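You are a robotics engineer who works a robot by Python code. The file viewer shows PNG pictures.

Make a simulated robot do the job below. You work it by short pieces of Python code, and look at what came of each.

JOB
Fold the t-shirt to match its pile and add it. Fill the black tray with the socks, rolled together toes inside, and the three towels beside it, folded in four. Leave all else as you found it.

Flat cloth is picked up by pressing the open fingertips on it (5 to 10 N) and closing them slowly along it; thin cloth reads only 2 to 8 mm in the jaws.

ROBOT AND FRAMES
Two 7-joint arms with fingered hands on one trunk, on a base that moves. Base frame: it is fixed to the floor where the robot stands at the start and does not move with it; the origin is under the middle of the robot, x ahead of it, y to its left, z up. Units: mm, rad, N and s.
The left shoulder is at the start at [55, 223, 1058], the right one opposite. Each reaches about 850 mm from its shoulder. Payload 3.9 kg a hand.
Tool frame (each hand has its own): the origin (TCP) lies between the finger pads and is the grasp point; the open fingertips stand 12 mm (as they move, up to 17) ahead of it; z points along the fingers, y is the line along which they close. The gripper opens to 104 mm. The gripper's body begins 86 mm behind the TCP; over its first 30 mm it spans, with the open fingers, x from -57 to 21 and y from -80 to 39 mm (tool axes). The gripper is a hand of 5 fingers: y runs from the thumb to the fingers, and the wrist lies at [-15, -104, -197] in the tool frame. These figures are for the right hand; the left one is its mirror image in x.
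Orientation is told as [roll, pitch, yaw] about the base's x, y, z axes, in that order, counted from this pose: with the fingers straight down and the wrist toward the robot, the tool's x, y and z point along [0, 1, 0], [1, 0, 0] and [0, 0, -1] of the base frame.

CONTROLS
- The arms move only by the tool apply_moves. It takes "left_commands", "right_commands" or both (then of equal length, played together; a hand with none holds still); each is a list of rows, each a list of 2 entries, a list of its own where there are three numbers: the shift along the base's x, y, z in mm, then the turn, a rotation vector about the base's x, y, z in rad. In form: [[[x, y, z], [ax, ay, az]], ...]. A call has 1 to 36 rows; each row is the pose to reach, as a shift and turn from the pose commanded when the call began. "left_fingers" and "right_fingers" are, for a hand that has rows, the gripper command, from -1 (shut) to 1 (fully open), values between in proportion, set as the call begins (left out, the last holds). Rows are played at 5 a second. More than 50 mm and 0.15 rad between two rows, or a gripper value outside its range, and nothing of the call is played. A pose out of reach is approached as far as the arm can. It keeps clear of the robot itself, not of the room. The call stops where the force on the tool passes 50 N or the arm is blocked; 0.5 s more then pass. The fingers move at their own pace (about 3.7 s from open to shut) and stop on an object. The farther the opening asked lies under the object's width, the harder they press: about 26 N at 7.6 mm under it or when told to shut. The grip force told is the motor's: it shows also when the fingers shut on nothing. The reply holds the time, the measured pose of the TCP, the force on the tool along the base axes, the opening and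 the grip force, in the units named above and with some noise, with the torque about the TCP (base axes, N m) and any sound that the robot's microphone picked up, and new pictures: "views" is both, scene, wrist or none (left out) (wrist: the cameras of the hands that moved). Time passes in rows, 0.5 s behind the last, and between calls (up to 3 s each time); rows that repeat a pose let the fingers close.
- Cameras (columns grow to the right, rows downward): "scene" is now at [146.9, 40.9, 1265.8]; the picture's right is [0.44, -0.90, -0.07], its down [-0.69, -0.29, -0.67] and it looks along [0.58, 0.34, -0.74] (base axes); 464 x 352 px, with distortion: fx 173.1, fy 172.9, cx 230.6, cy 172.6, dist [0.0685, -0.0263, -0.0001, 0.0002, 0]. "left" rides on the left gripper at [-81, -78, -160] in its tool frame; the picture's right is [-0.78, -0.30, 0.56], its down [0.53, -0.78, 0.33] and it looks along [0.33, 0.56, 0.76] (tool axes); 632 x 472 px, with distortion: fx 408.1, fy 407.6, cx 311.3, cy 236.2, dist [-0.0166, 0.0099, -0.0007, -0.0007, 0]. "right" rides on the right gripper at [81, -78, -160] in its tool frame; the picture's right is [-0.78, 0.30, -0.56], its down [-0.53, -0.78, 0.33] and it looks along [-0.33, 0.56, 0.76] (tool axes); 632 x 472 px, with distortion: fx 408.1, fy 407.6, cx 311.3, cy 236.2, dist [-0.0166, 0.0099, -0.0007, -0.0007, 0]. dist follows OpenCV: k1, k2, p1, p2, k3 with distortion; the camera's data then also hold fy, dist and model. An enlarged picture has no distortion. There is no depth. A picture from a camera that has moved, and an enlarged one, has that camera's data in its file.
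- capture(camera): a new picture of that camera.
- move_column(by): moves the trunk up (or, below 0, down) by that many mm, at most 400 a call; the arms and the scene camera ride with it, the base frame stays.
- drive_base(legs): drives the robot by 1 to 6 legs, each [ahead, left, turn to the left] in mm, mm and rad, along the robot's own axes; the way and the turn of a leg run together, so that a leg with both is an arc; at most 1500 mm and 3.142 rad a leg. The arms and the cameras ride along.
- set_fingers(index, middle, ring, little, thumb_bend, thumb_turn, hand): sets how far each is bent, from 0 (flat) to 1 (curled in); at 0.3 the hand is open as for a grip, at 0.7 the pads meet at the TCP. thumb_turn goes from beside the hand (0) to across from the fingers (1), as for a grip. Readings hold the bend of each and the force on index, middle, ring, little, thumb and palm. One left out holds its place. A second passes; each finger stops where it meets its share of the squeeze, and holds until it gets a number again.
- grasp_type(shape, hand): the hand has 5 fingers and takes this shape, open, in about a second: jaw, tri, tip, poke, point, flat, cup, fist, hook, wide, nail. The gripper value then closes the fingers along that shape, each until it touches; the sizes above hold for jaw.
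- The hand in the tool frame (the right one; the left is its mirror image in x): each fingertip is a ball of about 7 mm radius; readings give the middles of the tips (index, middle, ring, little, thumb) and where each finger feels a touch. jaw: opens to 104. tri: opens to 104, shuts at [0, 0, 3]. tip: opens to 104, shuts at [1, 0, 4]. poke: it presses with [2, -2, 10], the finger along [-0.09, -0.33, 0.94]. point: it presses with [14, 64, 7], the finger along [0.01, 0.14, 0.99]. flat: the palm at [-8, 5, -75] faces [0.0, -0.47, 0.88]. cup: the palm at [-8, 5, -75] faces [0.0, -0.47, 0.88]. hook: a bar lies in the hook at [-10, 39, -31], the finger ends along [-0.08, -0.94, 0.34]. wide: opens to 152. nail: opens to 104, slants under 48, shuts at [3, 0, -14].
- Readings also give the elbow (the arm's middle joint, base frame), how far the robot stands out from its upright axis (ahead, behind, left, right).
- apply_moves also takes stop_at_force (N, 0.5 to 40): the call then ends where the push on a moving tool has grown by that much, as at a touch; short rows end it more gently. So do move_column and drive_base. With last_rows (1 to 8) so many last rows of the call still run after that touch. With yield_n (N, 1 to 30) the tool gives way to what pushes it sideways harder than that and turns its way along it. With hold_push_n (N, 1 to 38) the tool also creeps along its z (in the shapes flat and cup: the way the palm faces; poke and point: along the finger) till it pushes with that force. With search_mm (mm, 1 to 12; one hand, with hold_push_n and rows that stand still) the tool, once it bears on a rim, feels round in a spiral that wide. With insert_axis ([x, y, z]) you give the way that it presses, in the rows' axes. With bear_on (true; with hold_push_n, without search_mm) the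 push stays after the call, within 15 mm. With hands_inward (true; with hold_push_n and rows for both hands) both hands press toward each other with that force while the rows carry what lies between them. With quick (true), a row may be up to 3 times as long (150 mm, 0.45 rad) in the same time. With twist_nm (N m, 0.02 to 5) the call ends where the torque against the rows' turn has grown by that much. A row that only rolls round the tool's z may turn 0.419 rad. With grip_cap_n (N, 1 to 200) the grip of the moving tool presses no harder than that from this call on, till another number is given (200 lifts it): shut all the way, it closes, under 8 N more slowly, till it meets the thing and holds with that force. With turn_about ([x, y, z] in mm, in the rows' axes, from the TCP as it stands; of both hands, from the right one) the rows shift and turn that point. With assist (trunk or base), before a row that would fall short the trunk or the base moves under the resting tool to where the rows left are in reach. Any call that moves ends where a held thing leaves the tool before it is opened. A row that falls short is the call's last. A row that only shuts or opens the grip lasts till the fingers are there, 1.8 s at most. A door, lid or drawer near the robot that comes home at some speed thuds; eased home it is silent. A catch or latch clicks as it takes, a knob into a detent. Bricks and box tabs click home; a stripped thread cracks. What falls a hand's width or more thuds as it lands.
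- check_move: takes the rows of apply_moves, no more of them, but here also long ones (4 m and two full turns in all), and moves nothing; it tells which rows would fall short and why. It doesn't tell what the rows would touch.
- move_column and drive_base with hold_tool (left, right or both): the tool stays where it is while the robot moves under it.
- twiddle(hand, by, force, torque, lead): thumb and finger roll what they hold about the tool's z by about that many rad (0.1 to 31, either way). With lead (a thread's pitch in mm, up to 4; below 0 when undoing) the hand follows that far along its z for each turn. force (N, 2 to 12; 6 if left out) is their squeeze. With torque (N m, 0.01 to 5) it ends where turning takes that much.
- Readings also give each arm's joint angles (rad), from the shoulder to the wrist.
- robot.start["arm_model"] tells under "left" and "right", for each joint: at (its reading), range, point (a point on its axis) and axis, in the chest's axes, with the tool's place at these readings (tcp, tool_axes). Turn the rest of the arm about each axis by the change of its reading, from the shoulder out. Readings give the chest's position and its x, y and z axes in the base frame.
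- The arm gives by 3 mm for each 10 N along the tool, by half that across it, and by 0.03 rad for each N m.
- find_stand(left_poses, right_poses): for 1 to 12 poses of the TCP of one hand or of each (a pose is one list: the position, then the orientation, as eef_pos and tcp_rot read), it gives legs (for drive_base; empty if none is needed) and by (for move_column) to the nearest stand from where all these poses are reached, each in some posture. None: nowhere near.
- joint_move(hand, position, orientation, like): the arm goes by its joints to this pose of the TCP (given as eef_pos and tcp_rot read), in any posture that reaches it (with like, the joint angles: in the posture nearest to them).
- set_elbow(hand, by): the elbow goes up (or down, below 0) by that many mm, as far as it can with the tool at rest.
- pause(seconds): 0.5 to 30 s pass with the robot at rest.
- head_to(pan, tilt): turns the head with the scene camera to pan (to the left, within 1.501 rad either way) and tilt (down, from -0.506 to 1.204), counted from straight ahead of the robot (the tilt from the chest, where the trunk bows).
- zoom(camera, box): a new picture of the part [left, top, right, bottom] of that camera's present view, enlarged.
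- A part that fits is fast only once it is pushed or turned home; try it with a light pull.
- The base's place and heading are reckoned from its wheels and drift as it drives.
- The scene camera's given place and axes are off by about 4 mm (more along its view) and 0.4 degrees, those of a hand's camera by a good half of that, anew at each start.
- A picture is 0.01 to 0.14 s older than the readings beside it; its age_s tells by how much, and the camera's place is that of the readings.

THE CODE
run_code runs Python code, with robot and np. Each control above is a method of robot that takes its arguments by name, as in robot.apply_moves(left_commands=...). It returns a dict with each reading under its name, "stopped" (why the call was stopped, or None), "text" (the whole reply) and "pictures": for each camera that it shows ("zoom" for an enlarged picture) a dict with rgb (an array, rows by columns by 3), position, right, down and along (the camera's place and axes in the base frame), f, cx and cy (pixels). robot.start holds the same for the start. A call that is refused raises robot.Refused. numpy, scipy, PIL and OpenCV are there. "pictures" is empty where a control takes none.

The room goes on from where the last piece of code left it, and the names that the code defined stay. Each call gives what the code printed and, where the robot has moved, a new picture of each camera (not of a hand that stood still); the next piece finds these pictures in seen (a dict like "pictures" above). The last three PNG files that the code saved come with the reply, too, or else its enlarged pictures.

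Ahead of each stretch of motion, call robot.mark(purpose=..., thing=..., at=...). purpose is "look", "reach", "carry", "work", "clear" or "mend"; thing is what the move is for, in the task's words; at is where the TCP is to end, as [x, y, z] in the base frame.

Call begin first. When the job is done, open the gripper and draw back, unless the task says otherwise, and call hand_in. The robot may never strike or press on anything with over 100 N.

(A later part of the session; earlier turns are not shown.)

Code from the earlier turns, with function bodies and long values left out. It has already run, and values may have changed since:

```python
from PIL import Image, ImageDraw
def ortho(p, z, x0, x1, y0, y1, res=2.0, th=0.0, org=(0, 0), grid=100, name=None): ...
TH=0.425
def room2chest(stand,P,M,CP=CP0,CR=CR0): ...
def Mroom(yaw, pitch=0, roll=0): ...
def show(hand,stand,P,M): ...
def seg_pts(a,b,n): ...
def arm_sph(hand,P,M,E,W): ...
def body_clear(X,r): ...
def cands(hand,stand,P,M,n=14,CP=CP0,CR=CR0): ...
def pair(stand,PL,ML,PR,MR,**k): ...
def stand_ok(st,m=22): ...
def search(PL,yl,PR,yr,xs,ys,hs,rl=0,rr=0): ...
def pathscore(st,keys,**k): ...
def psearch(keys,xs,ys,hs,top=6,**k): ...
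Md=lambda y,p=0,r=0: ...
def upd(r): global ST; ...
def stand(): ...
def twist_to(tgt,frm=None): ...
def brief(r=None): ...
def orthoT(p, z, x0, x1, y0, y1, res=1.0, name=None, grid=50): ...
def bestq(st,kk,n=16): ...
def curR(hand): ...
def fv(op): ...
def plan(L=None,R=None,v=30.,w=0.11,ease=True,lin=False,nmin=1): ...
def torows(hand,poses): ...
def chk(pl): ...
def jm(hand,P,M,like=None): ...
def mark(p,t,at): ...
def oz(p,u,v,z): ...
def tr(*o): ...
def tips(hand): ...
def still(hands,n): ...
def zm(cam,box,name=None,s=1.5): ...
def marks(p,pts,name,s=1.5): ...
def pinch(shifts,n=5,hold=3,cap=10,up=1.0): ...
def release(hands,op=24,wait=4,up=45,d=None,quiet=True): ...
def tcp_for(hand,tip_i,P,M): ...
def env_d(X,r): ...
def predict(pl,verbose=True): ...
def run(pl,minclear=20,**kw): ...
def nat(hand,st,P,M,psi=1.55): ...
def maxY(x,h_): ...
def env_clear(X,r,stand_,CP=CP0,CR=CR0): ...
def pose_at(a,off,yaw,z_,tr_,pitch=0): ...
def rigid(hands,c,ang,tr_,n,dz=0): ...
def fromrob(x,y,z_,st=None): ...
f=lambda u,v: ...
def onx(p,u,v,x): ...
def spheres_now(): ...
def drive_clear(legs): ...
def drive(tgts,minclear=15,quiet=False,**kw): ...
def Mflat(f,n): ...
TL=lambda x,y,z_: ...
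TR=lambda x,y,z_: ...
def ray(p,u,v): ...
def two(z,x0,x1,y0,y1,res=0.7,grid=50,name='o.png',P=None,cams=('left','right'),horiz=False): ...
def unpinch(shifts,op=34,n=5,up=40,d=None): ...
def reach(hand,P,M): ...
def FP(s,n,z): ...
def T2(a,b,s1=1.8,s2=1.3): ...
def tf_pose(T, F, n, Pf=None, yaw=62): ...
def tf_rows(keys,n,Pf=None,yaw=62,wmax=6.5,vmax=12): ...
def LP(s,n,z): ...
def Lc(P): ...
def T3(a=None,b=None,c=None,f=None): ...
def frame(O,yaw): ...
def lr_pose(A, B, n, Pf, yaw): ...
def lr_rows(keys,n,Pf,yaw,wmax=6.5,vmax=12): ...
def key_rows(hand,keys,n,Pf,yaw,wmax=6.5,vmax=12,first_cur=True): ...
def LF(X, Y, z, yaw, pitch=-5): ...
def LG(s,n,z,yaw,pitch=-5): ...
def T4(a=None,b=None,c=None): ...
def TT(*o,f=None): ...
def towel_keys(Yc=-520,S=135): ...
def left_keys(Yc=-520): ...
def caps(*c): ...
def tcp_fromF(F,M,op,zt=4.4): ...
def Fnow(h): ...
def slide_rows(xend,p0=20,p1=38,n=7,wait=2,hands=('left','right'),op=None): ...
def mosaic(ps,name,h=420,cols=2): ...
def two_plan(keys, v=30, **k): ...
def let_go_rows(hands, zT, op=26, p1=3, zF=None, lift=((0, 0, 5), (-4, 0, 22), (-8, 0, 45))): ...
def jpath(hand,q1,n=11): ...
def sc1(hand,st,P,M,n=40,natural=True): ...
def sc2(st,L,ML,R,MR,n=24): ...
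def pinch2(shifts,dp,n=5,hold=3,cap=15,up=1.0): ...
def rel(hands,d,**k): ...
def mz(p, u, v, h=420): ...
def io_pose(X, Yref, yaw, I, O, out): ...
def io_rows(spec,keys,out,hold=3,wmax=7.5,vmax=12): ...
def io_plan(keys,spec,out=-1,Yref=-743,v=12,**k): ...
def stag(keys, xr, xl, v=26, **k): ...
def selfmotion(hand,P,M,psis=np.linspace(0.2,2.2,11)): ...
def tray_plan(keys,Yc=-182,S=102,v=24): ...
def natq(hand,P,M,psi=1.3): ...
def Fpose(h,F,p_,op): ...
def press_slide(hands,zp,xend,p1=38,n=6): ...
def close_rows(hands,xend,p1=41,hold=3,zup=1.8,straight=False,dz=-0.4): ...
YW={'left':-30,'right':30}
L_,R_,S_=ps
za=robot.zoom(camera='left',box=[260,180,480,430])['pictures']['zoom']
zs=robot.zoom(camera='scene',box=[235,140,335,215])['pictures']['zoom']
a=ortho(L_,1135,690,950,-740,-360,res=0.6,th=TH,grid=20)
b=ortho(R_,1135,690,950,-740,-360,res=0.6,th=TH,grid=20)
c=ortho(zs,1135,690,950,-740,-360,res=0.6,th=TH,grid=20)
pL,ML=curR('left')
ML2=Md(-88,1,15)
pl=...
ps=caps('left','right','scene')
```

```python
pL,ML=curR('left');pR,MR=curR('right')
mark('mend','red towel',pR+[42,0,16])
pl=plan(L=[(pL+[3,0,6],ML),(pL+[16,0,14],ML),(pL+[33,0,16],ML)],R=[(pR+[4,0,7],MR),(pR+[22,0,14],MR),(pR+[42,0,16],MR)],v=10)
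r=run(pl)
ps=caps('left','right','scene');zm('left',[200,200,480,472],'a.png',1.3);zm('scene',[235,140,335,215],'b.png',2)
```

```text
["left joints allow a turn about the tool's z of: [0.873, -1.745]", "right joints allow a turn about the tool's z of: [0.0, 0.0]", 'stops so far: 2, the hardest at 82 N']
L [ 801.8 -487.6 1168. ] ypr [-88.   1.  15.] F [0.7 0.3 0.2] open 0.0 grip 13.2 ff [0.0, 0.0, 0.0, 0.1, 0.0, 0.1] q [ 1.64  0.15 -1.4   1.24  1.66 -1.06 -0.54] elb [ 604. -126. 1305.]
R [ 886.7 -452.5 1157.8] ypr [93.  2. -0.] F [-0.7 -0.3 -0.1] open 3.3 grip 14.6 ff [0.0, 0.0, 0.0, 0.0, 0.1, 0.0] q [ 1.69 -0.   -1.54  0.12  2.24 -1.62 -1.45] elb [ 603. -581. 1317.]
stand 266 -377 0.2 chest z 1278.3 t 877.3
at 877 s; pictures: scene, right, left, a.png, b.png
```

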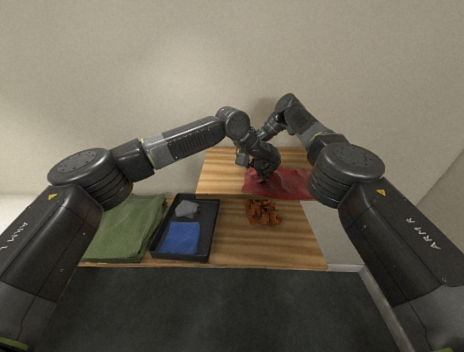

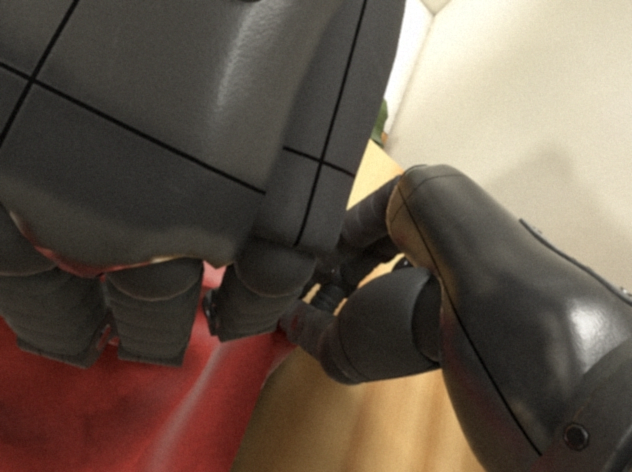

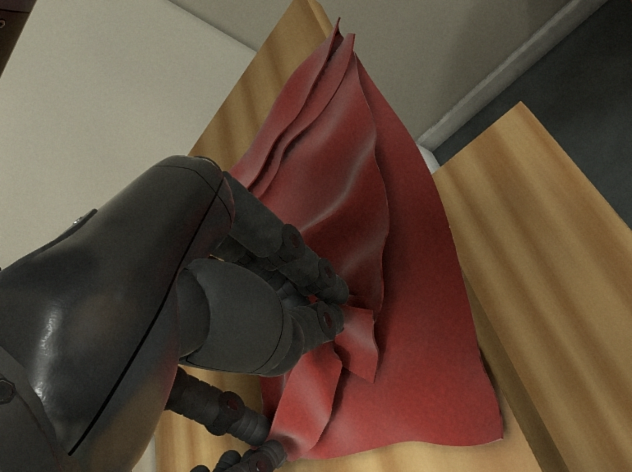

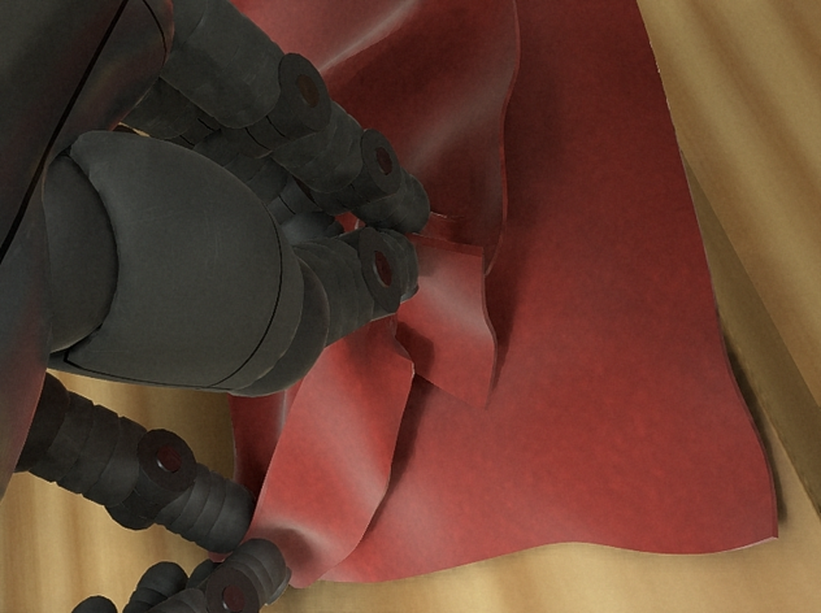

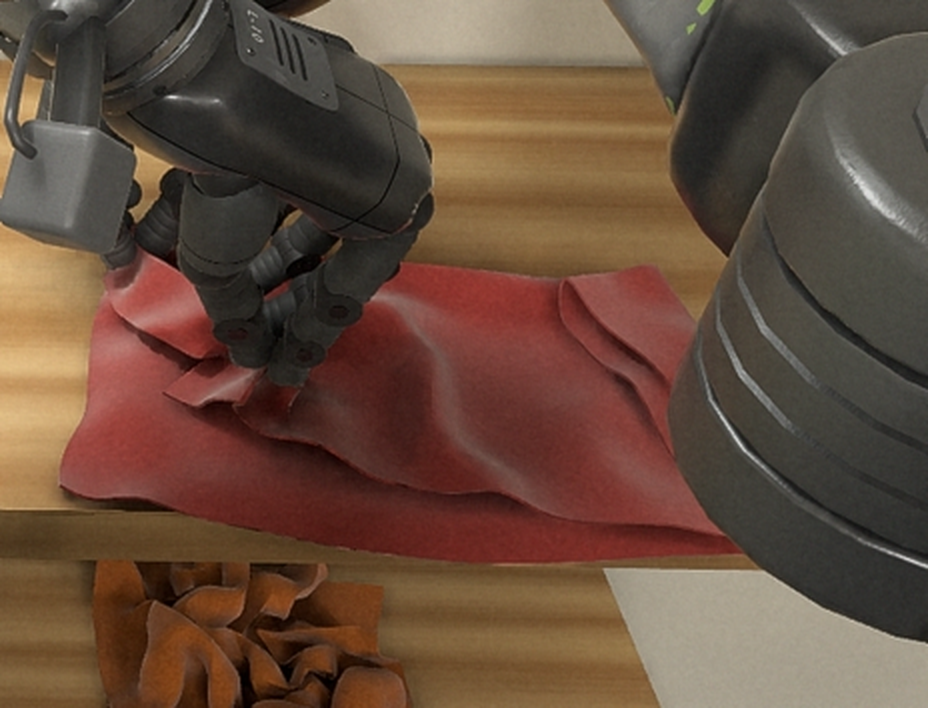

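```python
L_,R_,S_=ps
za=robot.zoom(camera='left',box=[200,200,480,472])['pictures']['zoom'];zs=robot.zoom(camera='scene',box=[235,140,335,215])['pictures']['zoom']
print('low corner',tr((za,777/1.3,537/1.3),(zs,61/2,487/2)),oz(za,777/1.3,537/1.3,1135))
print('top corner',tr((za,489/1.3,407/1.3),(zs,163/2,394/2)))
print('top edge at ridge',tr((za,484/1.3,250/1.3),(zs,252/2,375/2)))
print('wave',tr((za,413/1.3,370/1.3),(zs,197/2,357/2)))
a=ortho(L_,1133,690,950,-740,-360,res=0.5,th=TH,grid=20,name='a.png')
print(tips('left'),tips('right'))
```

```text
low corner (array([ 759.9, -413.2, 1139.9]), [0.9, 0.9]) [ 762.2 -414.2 1135. ]
top corner (array([ 799.9, -450.3, 1148. ]), [0.8, 0.8])
top edge at ridge (array([ 768.9, -470.1, 1177.6]), [3.6, 3.6])
wave (array([ 807.2, -461.7, 1158.5]), [0.3, 0.3])
[[ 795.8 -493.  1161.5]
 [ 813.9 -488.9 1167. ]
 [ 828.  -485.7 1174.8]
 [ 840.9 -487.6 1190.7]
 [ 801.7 -482.5 1164.5]] [[ 879.9 -442.5 1153.1]
 [ 896.5 -442.6 1154.4]
 [ 914.1 -447.2 1157.2]
 [ 929.9 -444.9 1170.1]
 [ 884.8 -456.8 1156.9]]
at 877 s; pictures: a.png
```

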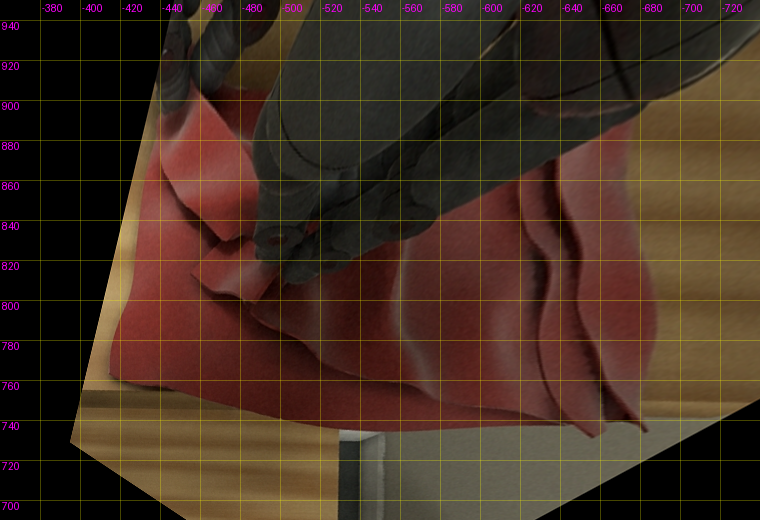

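```python
pL,ML=curR('left');pR,MR=curR('right')
mark('work','red towel',(773,-458,1156))
pl=plan(L=[((792,-470,1172),Md(-90,1,10)),((778,-456,1168),Md(-94,1,4)),((773,-456,1158),Md(-96,1,0))],R=[((883,-451,1163),MR),((877,-449,1165),MR),((873,-448,1164),MR)],v=10)
r=run(pl)
ps=caps('left','right','scene');zm('left',[200,200,480,472],'a.png',1.3);zm('scene',[225,140,325,215],'b.png',2)
```

```text
["left joints allow a turn about the tool's z of: [0.698, -2.793]", "right joints allow a turn about the tool's z of: [1.745, 0.0]", 'stops so far: 2, the hardest at 82 N']
L [ 774.8 -454.6 1158.8] ypr [-96.   1.   0.] F [5.3 0.6 1.3] open 0.0 grip 13.4 ff [0.0, 0.1, 0.1, 0.1, 0.1, 0.1] q [ 1.58  0.16 -1.31  1.1   1.9  -1.3  -0.75] elb [ 604. -122. 1287.]
R [ 870.9 -448.6 1162.9] ypr [94.  2.  0.] F [-4.5 -0.4 -1.2] open 3.0 grip 14.5 ff [0.0, 0.0, 0.0, 0.1, 0.1, 0.0] q [ 1.7   0.2  -1.56  0.55  2.26 -1.48 -1.27] elb [ 600. -645. 1321.]
stand 266 -377 0.2 chest z 1279.4 t 879.1
at 879 s; pictures: scene, right, left, a.png, b.png
```

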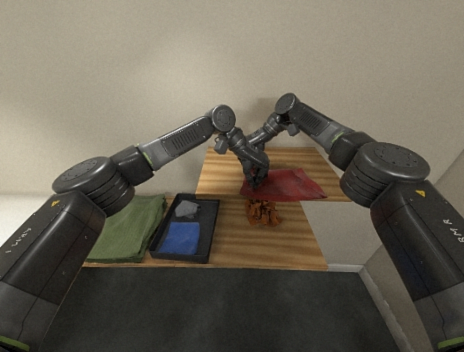

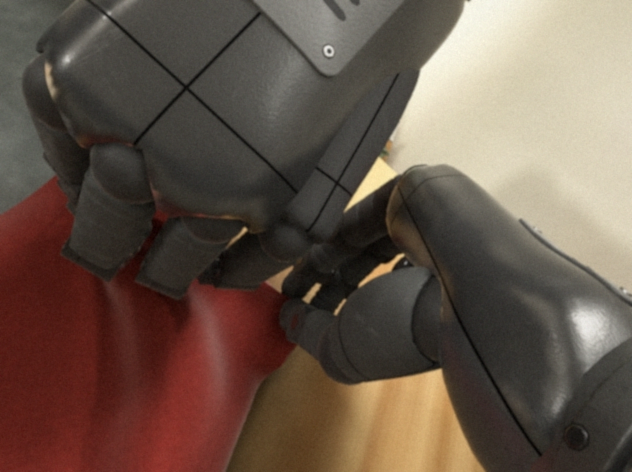

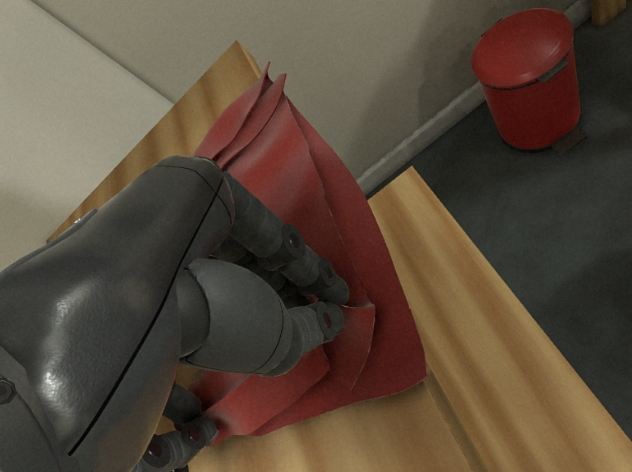

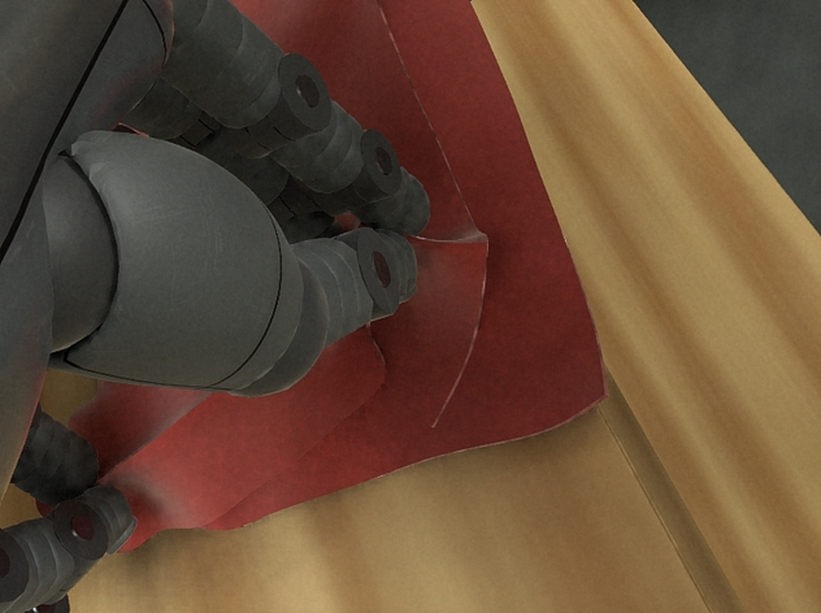

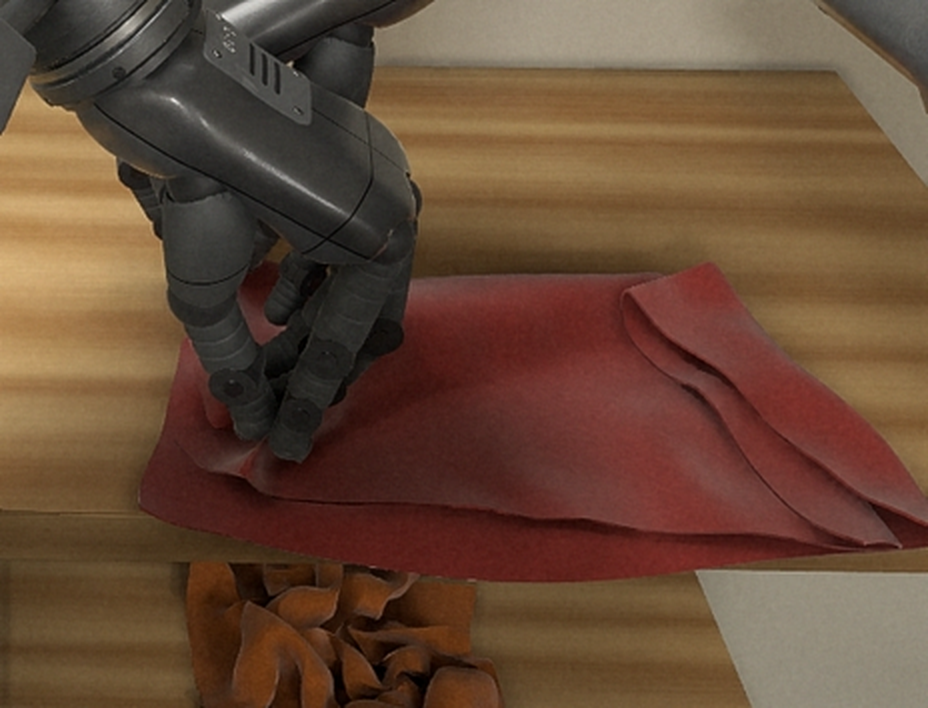

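```python
L_,R_,S_=ps
za=robot.zoom(camera='left',box=[200,200,480,472])['pictures']['zoom'];zs=robot.zoom(camera='scene',box=[225,140,325,215])['pictures']['zoom']
print('low corner',tr((za,606/1.3,397/1.3),(zs,140/2,508/2)),oz(za,606/1.3,397/1.3,1133))
print('top corner',tr((za,433/1.3,428/1.3),(zs,181/2,438/2)))
print('top edge at ridge',tr((za,487/1.3,240/1.3),(zs,252/2,465/2)))
a=ortho(L_,1133,690,950,-740,-360,res=0.5,th=TH,grid=20);b=ortho(zs,1133,690,950,-740,-360,res=0.5,th=TH,grid=20)
Image.fromarray(np.vstack([a,b])).save('a.png')
```

```text
low corner (array([ 750.4, -407.2, 1140.5]), [0.3, 0.3]) [ 752.5 -409.3 1133. ]
top corner (array([ 786.9, -421.8, 1139. ]), [1.1, 1.1])
top edge at ridge (array([ 751.8, -441.3, 1156.7]), [1.6, 1.6])
at 879 s; pictures: a.png
```

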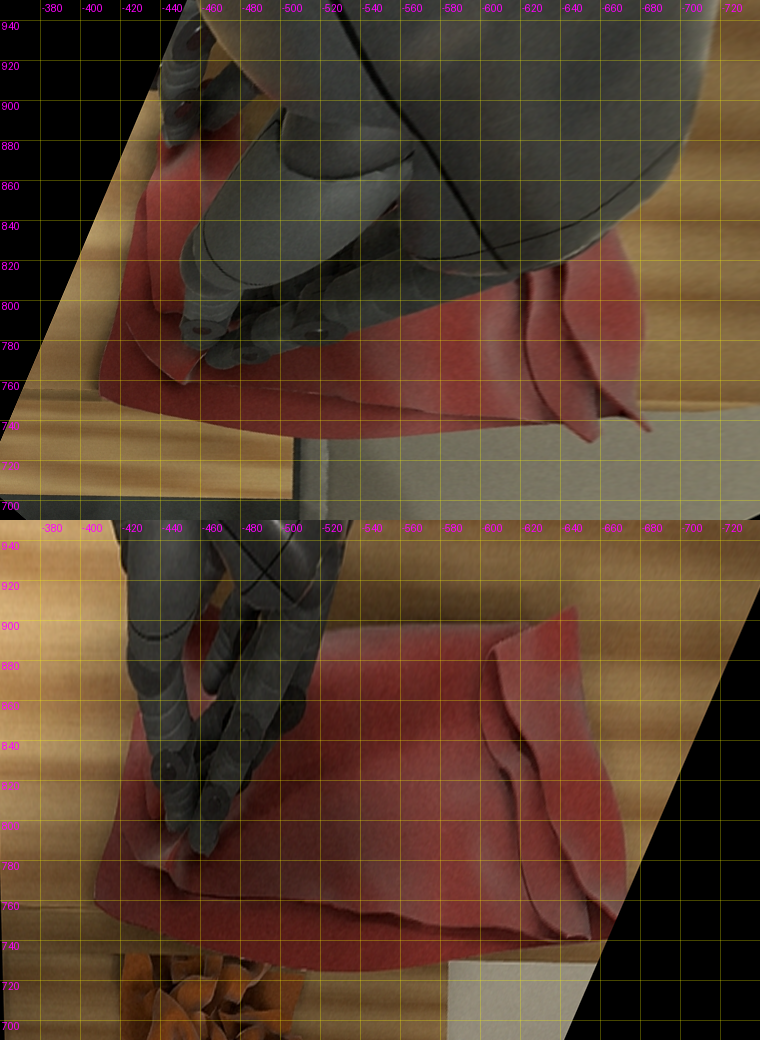

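```python
pL,ML=curR('left');pR,MR=curR('right')
mark('work','red towel',(773,-454,1144))
Ls=[(774,-455,1161),(774,-455,1164),(773,-454,1164),(773,-454,1156),(773,-454,1149),(773,-454,1144.5),(773,-454,1143.5),(773,-454,1143.5),(773,-454,1143.5),(773,-454,1143.5),(773,-454,1143.5)]
Rs=[(867,-448,1170),(864,-448,1182),(861,-448,1190),(859,-448,1189),(857,-448,1187),(857,-448,1184),(857,-448,1181),(860,-448,1171),(863,-448,1160),(865,-448,1152),(865,-448,1149)]
pl={'left':[(np.array(p,float),Md(-96,1,0)) for p in Ls],'right':[(np.array(p,float),Md(93,2.5)) for p in Rs]}
r=run(pl)
ps=caps('left','right','scene');zm('left',[200,200,480,472],'a.png',1.3);zm('scene',[225,140,325,215],'b.png',2)
```

```text
["left joints allow a turn about the tool's z of: [0.698, -2.793]", "right joints allow a turn about the tool's z of: [1.745, -0.175]", 'stops so far: 2, the hardest at 82 N']
L [ 771.3 -454.9 1144.1] ypr [-96.   1.  -0.] F [2.2 0.7 2.5] open 0.0 grip 12.9 ff [0.1, 0.1, 0.0, 0.0, 0.0, 0.0] q [ 1.57  0.16 -1.34  1.12  1.91 -1.28 -0.75] elb [ 604. -121. 1283.]
R [ 865.  -447.8 1149.6] ypr [93.  3. -0.] F [-1.9  0.1  0.4] open 1.5 grip 15.5 ff [0.0, 0.0, 0.0, 0.0, 0.0, 0.1] q [ 1.66  0.26 -1.53  0.68  2.22 -1.41 -1.21] elb [ 599. -666. 1310.]
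stand 266 -377 0.2 chest z 1279.4 t 881.7
at 882 s; pictures: scene, right, left, a.png, b.png
```

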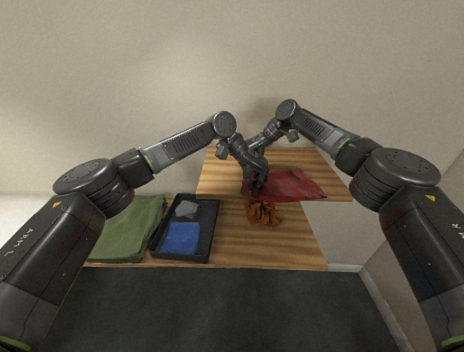

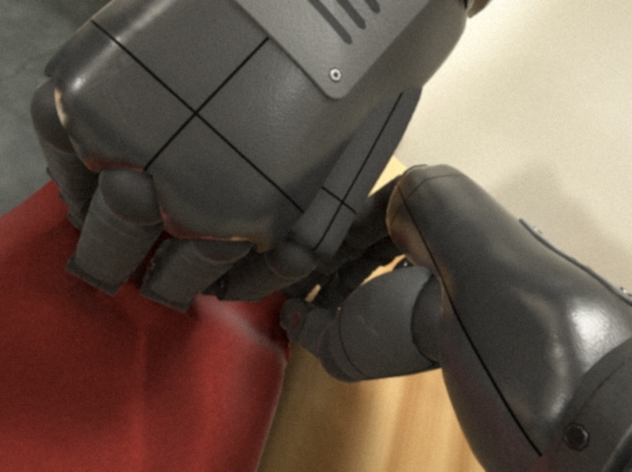

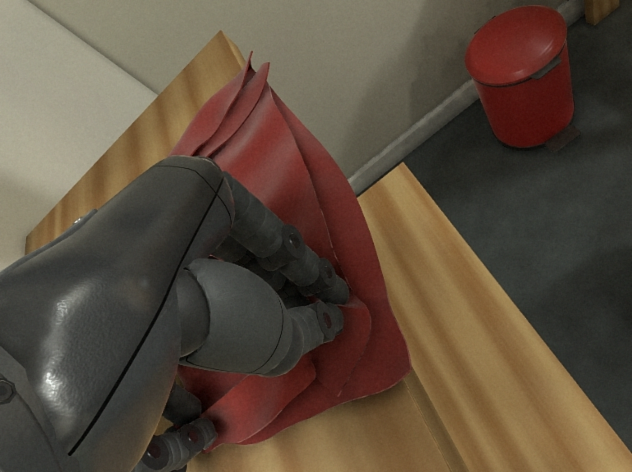

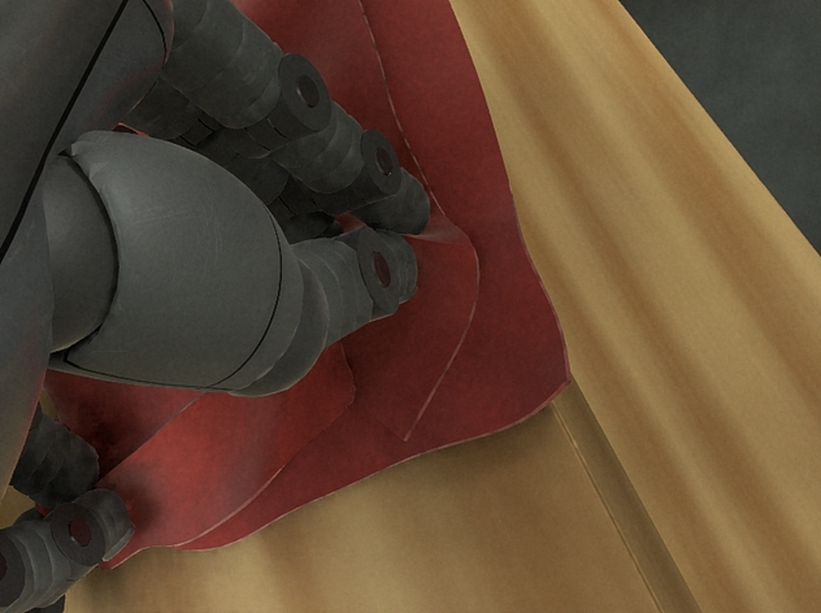

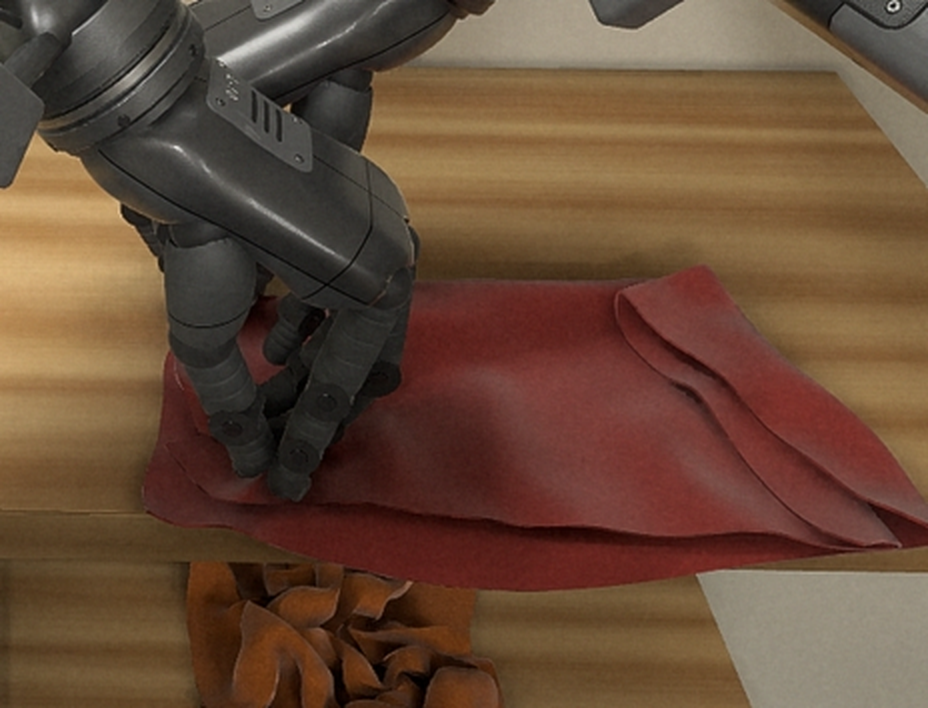

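```python
pL,ML=curR('left');pR,MR=curR('right')
n=7
rows=[(pL+np.array([-5,3,0.])*(i+1)/n+[0,0,0.6],Md(-96+22*(i+1)/n,1)) for i in range(n)]
e=rows[-1];rows+=[(e[0]+[0,0,5],e[1]),(e[0]+[-2,4,14],Md(-68,6)),(e[0]+[-6,9,20],Md(-62,10))]
pl={'left':rows}
mark('clear','red towel',rows[-1][0])
r=run(pl,lf=38)
ps=caps('left','right','scene');zm('left',[200,200,480,472],'a.png',1.3);zm('scene',[225,140,325,215],'b.png',2)
```

```text
["left joints allow a turn about the tool's z of: [1.745, -3.142]", 'stops so far: 2, the hardest at 82 N']
L [ 759.8 -442.2 1163.8] ypr [-62.  10.   0.] F [0.4 0.1 0.1] open 36.3 grip 0.1 ff [0.0, 0.0, 0.1, 0.1, 0.1, 0.0] q [ 1.63  0.42 -1.45  1.64  1.5  -0.89  0.18] elb [ 584.  -39. 1299.]
R [ 865.2 -447.3 1149.6] ypr [93.  3. -0.] F [-0.   0.1  0.5] open 1.5 grip 15.0 ff [0.0, 0.0, 0.0, 0.1, 0.0, 0.0] q [ 1.66  0.26 -1.53  0.68  2.22 -1.41 -1.21] elb [ 599. -666. 1310.]
stand 266 -377 0.2 chest z 1279.4 t 884.2
at 884 s; pictures: scene, left, a.png, b.png
```

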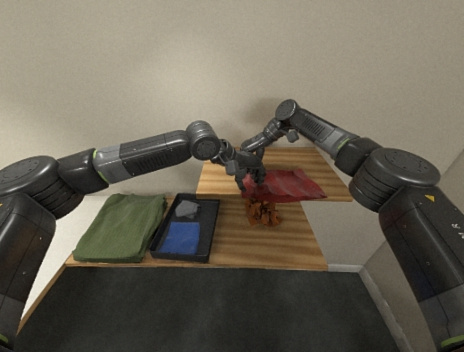

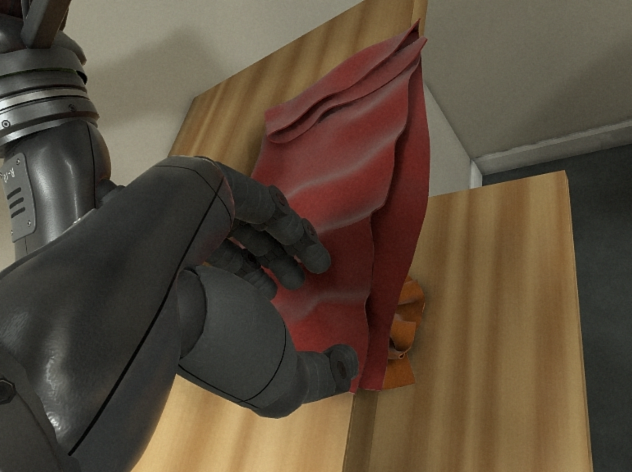

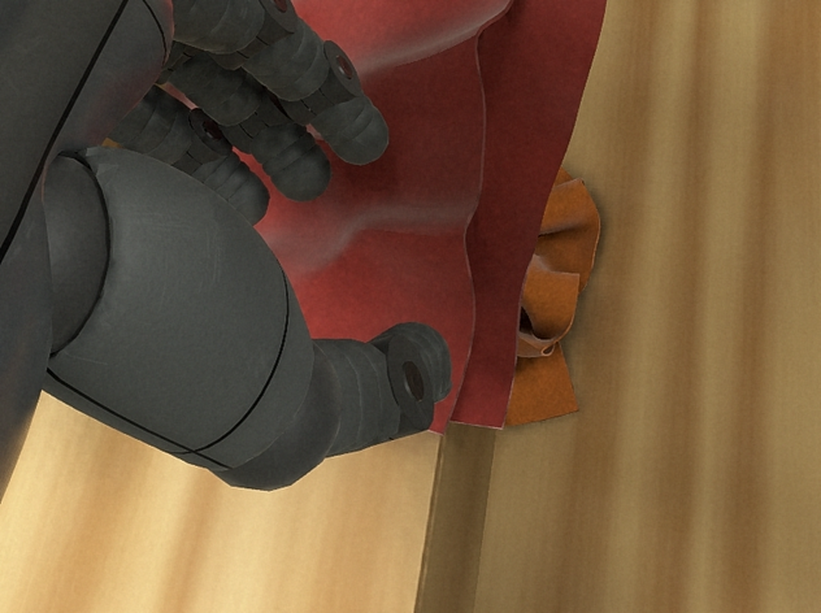

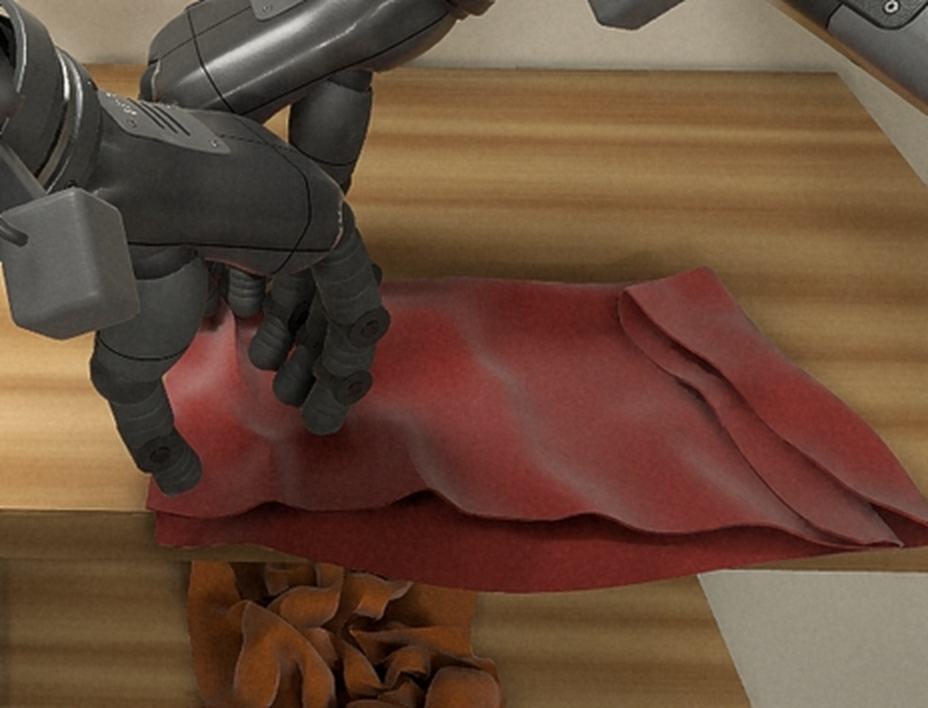

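```python
YW['left']=-38
P0,M0=Fpose('left',(774,-432,1150),22,60)
pl=plan(L=[((748,-424,1160),Md(-48,15)),(P0,M0)],v=12,w=0.09)
print(len(pl['left']),chk(pl))
mark('reach','red towel',P0)
run(pl,lf=60,quiet=True)
pl=press_slide(['left'],1139.0,{'left':761},p1=38,n=5)
pR,MR=curR('right');n=len(pl['left'])
pl['right']=[(pR+np.array([-13,0,0])*np.clip((i-1)/(n-2),0,1),MR) for i in range(n)]
mark('work','red towel',pl['left'][-1][0])
r=run(pl);print(tips('left'))
ps=caps('left');zm('left',[200,200,480,472],'a.png',1.3);zm('scene',[225,140,325,215],'b.png',2)
```

```text
7 ['every row is in reach']
["left joints allow a turn about the tool's z of: [3.491, -1.396]", "right joints allow a turn about the tool's z of: [3.316, -0.175]", 'stops so far: 2, the hardest at 82 N']
L [ 735.8 -403.  1119.5] ypr [-38.  38.  -0.] F [ 0.8 -0.5  1.2] open 60.3 grip 0.1 ff [0.0, 0.1, 0.0, 0.0, 0.1, 0.0] q [ 1.26  0.67 -1.46  2.17  0.16 -0.87  1.25] elb [ 534.   34. 1199.]
R [ 852.2 -447.2 1149.5] ypr [93.  3. -0.] F [-0.3 -0.3  0.3] open 1.5 grip 15.0 ff [0.1, 0.0, 0.0, 0.0, 0.0, 0.0] q [ 1.68  0.32 -1.58  0.81  2.26 -1.36 -1.17] elb [ 594. -685. 1314.]
stand 266 -377 0.2 chest z 1278.3 t 888.8
[[ 757.4 -427.2 1139.7]
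 [ 768.2 -414.3 1138.8]
 [ 775.  -399.5 1141.2]
 [ 780.6 -384.2 1153.3]
 [ 713.3 -385.8 1093.9]]
at 889 s; pictures: scene, right, left, a.png, b.png
```

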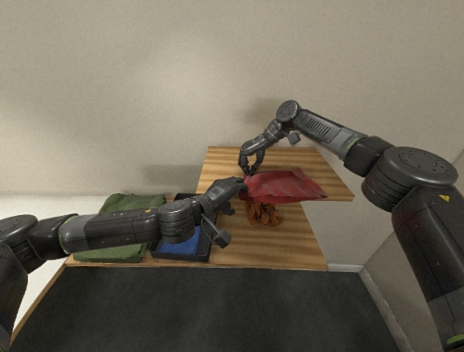

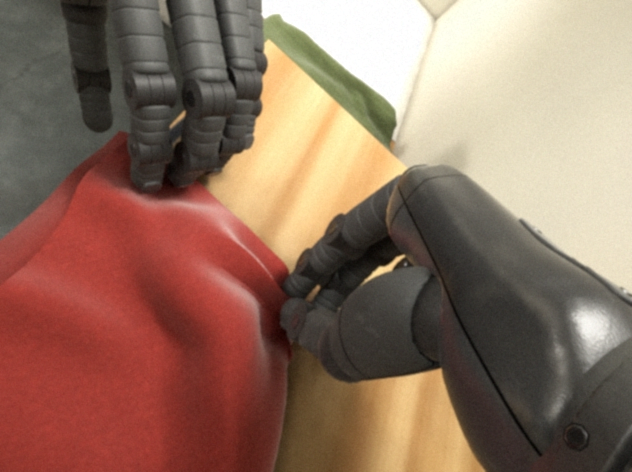

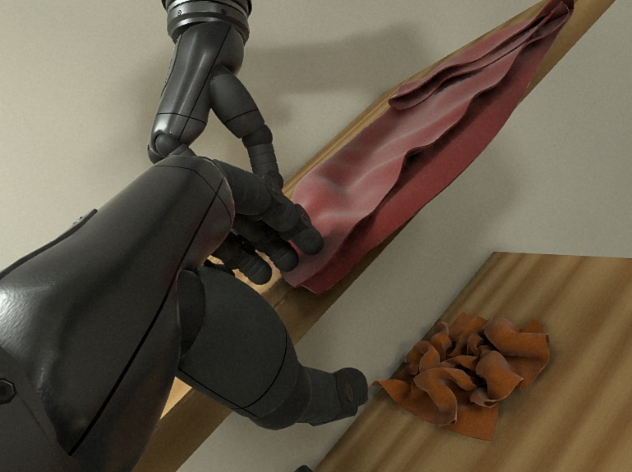

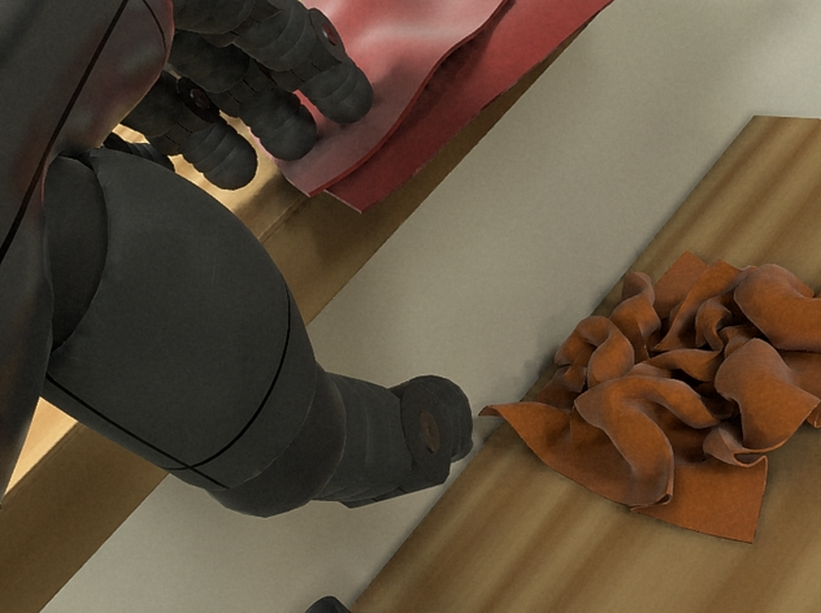

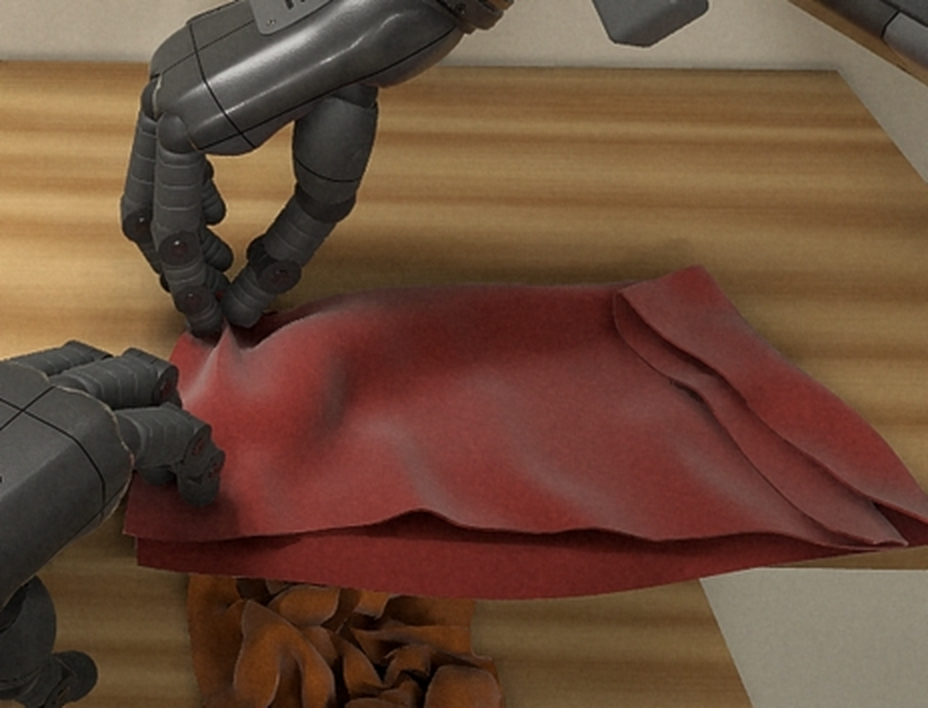

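```python
pl=close_rows(['left'],{'left':754.0},p1=41,straight=True,zup=2.5,dz=-0.5)
pR,MR=curR('right');n=len(pl['left'])
pl['right']=[(pR+np.array([-5,0,0])*min(1,(i+1)/(n-3)),MR) for i in range(n)]
r=run(pl,lf=0,grip_cap_n=14);print(tips('left'))
ps=caps('left','right');zm('left',[230,200,430,400],'a.png',1.3);zm('scene',[225,140,325,215],'b.png',2)
```

```text
["left joints allow a turn about the tool's z of: [3.491, -1.396]", "right joints allow a turn about the tool's z of: [3.316, -0.349]", 'stops so far: 2, the hardest at 82 N']
L [ 746.5 -417.6 1141.1] ypr [-38.  41.   0.] F [ 0.6 -0.3  1.1] open 0.0 grip 14.1 ff [0.0, 0.0, 0.0, 0.0, 0.0, 0.1] q [ 1.26  0.63 -1.43  2.14  0.14 -0.87  1.25] elb [ 543.   21. 1198.]
R [ 847.6 -448.2 1149.3] ypr [93.  3. -0.] F [-0.2  0.3  0.5] open 0.4 grip 13.7 ff [0.0, 0.0, 0.1, 0.1, 0.0, 0.0] q [ 1.68  0.34 -1.58  0.85  2.25 -1.35 -1.15] elb [ 592. -691. 1314.]
stand 266 -377 0.2 chest z 1278.3 t 892.8
[[ 744.  -427.7 1139.4]
 [ 757.9 -412.8 1140.6]
 [ 763.6 -397.2 1140.3]
 [ 767.1 -381.  1151.3]
 [ 743.9 -415.3 1132.1]]
at 893 s; pictures: scene, right, left, a.png, b.png
```

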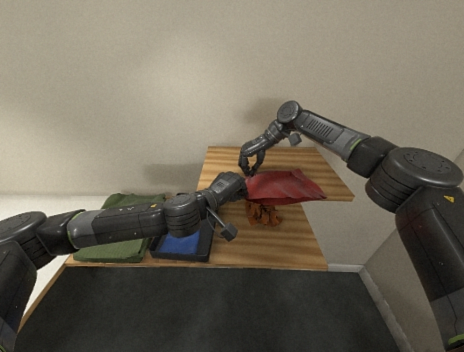

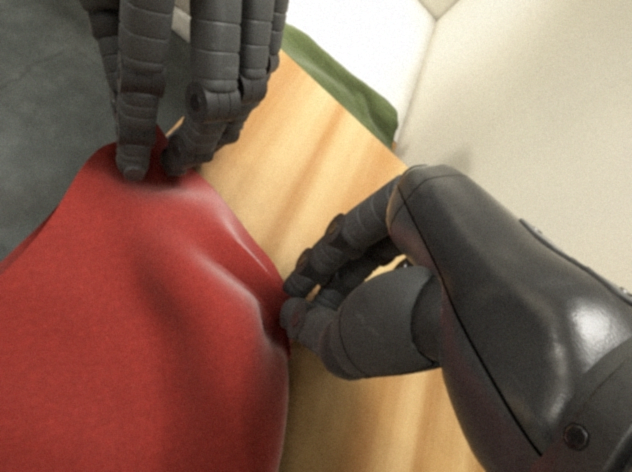

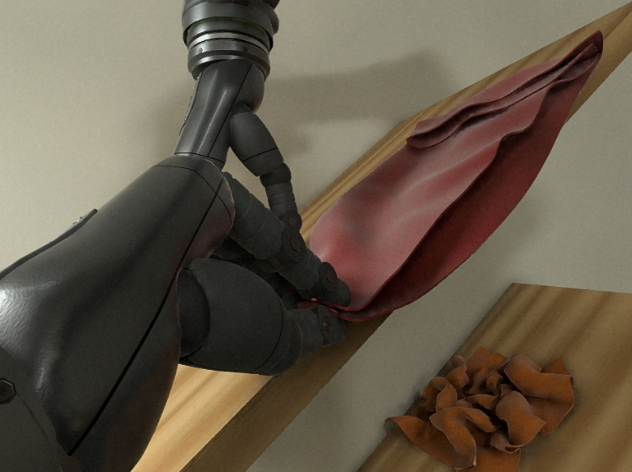

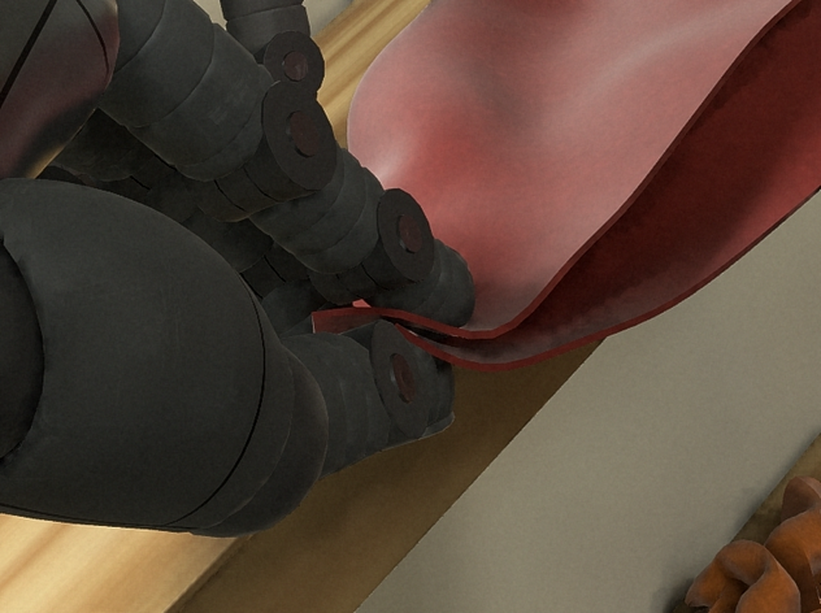

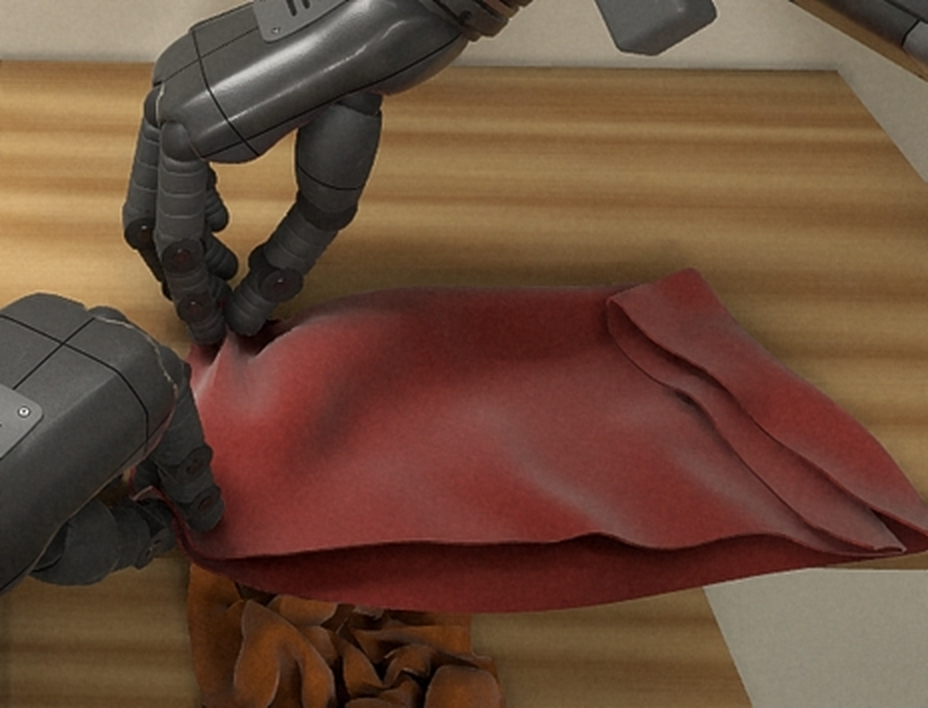

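```python
pL,ML=curR('left');pR,MR=curR('right')
KL=[((748,-418,1156),Md(-40,38)),((760,-424,1205),Md(-48,30)),((768,-432,1300),Md(-58,22)),((770,-430,1428),Md(-62,20))]
KR=[((850,-446,1160),Md(92,3)),((864,-444,1198),Md(88,5)),((873,-440,1288),Md(84,9)),((875,-432,1414),Md(82,14))]
pl=plan(L=KL,R=KR,v=26)
print(chk(pl),len(pl['left']));predict(pl)
print([round(np.linalg.norm(a[0]-b[0])) for a,b in zip(pl['left'],pl['right'])])
```

```text
['right hand would fall short: row 9, 10, 11, 12, 13 (row 9: the arm is stretched; short by 20.0 mm and 0.017 rad; no clear posture reaches the last pose from here; it does with the base 100.0 mm ahead and 0.0 to the left; it does with the tool turned by [0.454, -0.244, -0.087] rad about the base axes; with assist the robot looks for a place from which the rows are in reach)'] 13
pred left {} elbow end [ 553.  -58. 1432.] q [ 2.07  0.37 -1.37  1.26  1.99 -1.05 -0.05]
pred right {} elbow end [ 573. -627. 1426.] q [ 2.03  0.13 -1.47  0.34  2.38 -1.55 -0.98]
[106, 106, 106, 106, 106, 106, 106, 106, 106, 106, 106, 106, 106]
at 893 s; pictures: scene
```

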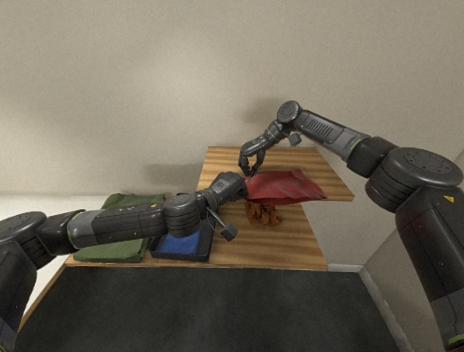

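```python
KR=[((850,-446,1160),Md(92,3)),((864,-444,1198),Md(87,8)),((873,-440,1288),Md(79,18)),((875,-432,1414),Md(73,28))]
pl=plan(L=KL,R=KR,v=26)
c=chk(pl);print(c,len(pl['left']));predict(pl)
if not any('fall short' in l and 'row' in l for l in c):
    mark('work','red towel',(770,-430,1428))
    r=run(pl)
    ps=caps('left','right','scene');zm('scene',[200,40,340,210],'b.png',2)
```

```text
['every row is in reach'] 13
pred left {} elbow end [ 553.  -58. 1432.] q [ 2.07  0.37 -1.37  1.26  1.99 -1.05 -0.05]
pred right {} elbow end [ 574. -683. 1402.] q [ 1.96  0.3  -1.39  0.61  2.42 -1.28 -0.85]
["left joints allow a turn about the tool's z of: [1.047, -2.269]", "right joints allow a turn about the tool's z of: [2.269, 0.0]", 'stops so far: 2, the hardest at 82 N']
L [ 771.  -431.  1428.3] ypr [-62.  20.   0.] F [2.9 0.2 0.4] open 0.0 grip 14.0 ff [0.0, 0.0, 0.0, 0.0, 0.0, 0.1] q [ 2.06  0.36 -1.35  1.26  1.97 -1.06 -0.04] elb [ 553.  -59. 1431.]
R [ 874.8 -433.4 1414.6] ypr [73. 28.  0.] F [-3.  -0.5 -1. ] open 0.4 grip 13.9 ff [0.0, 0.0, 0.1, 0.0, 0.0, 0.0] q [ 1.95  0.3  -1.36  0.6   2.38 -1.3  -0.84] elb [ 572. -681. 1403.]
stand 266 -377 0.2 chest z 1279.2 t 895.8
at 899 s; pictures: scene, right, left, b.png
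```

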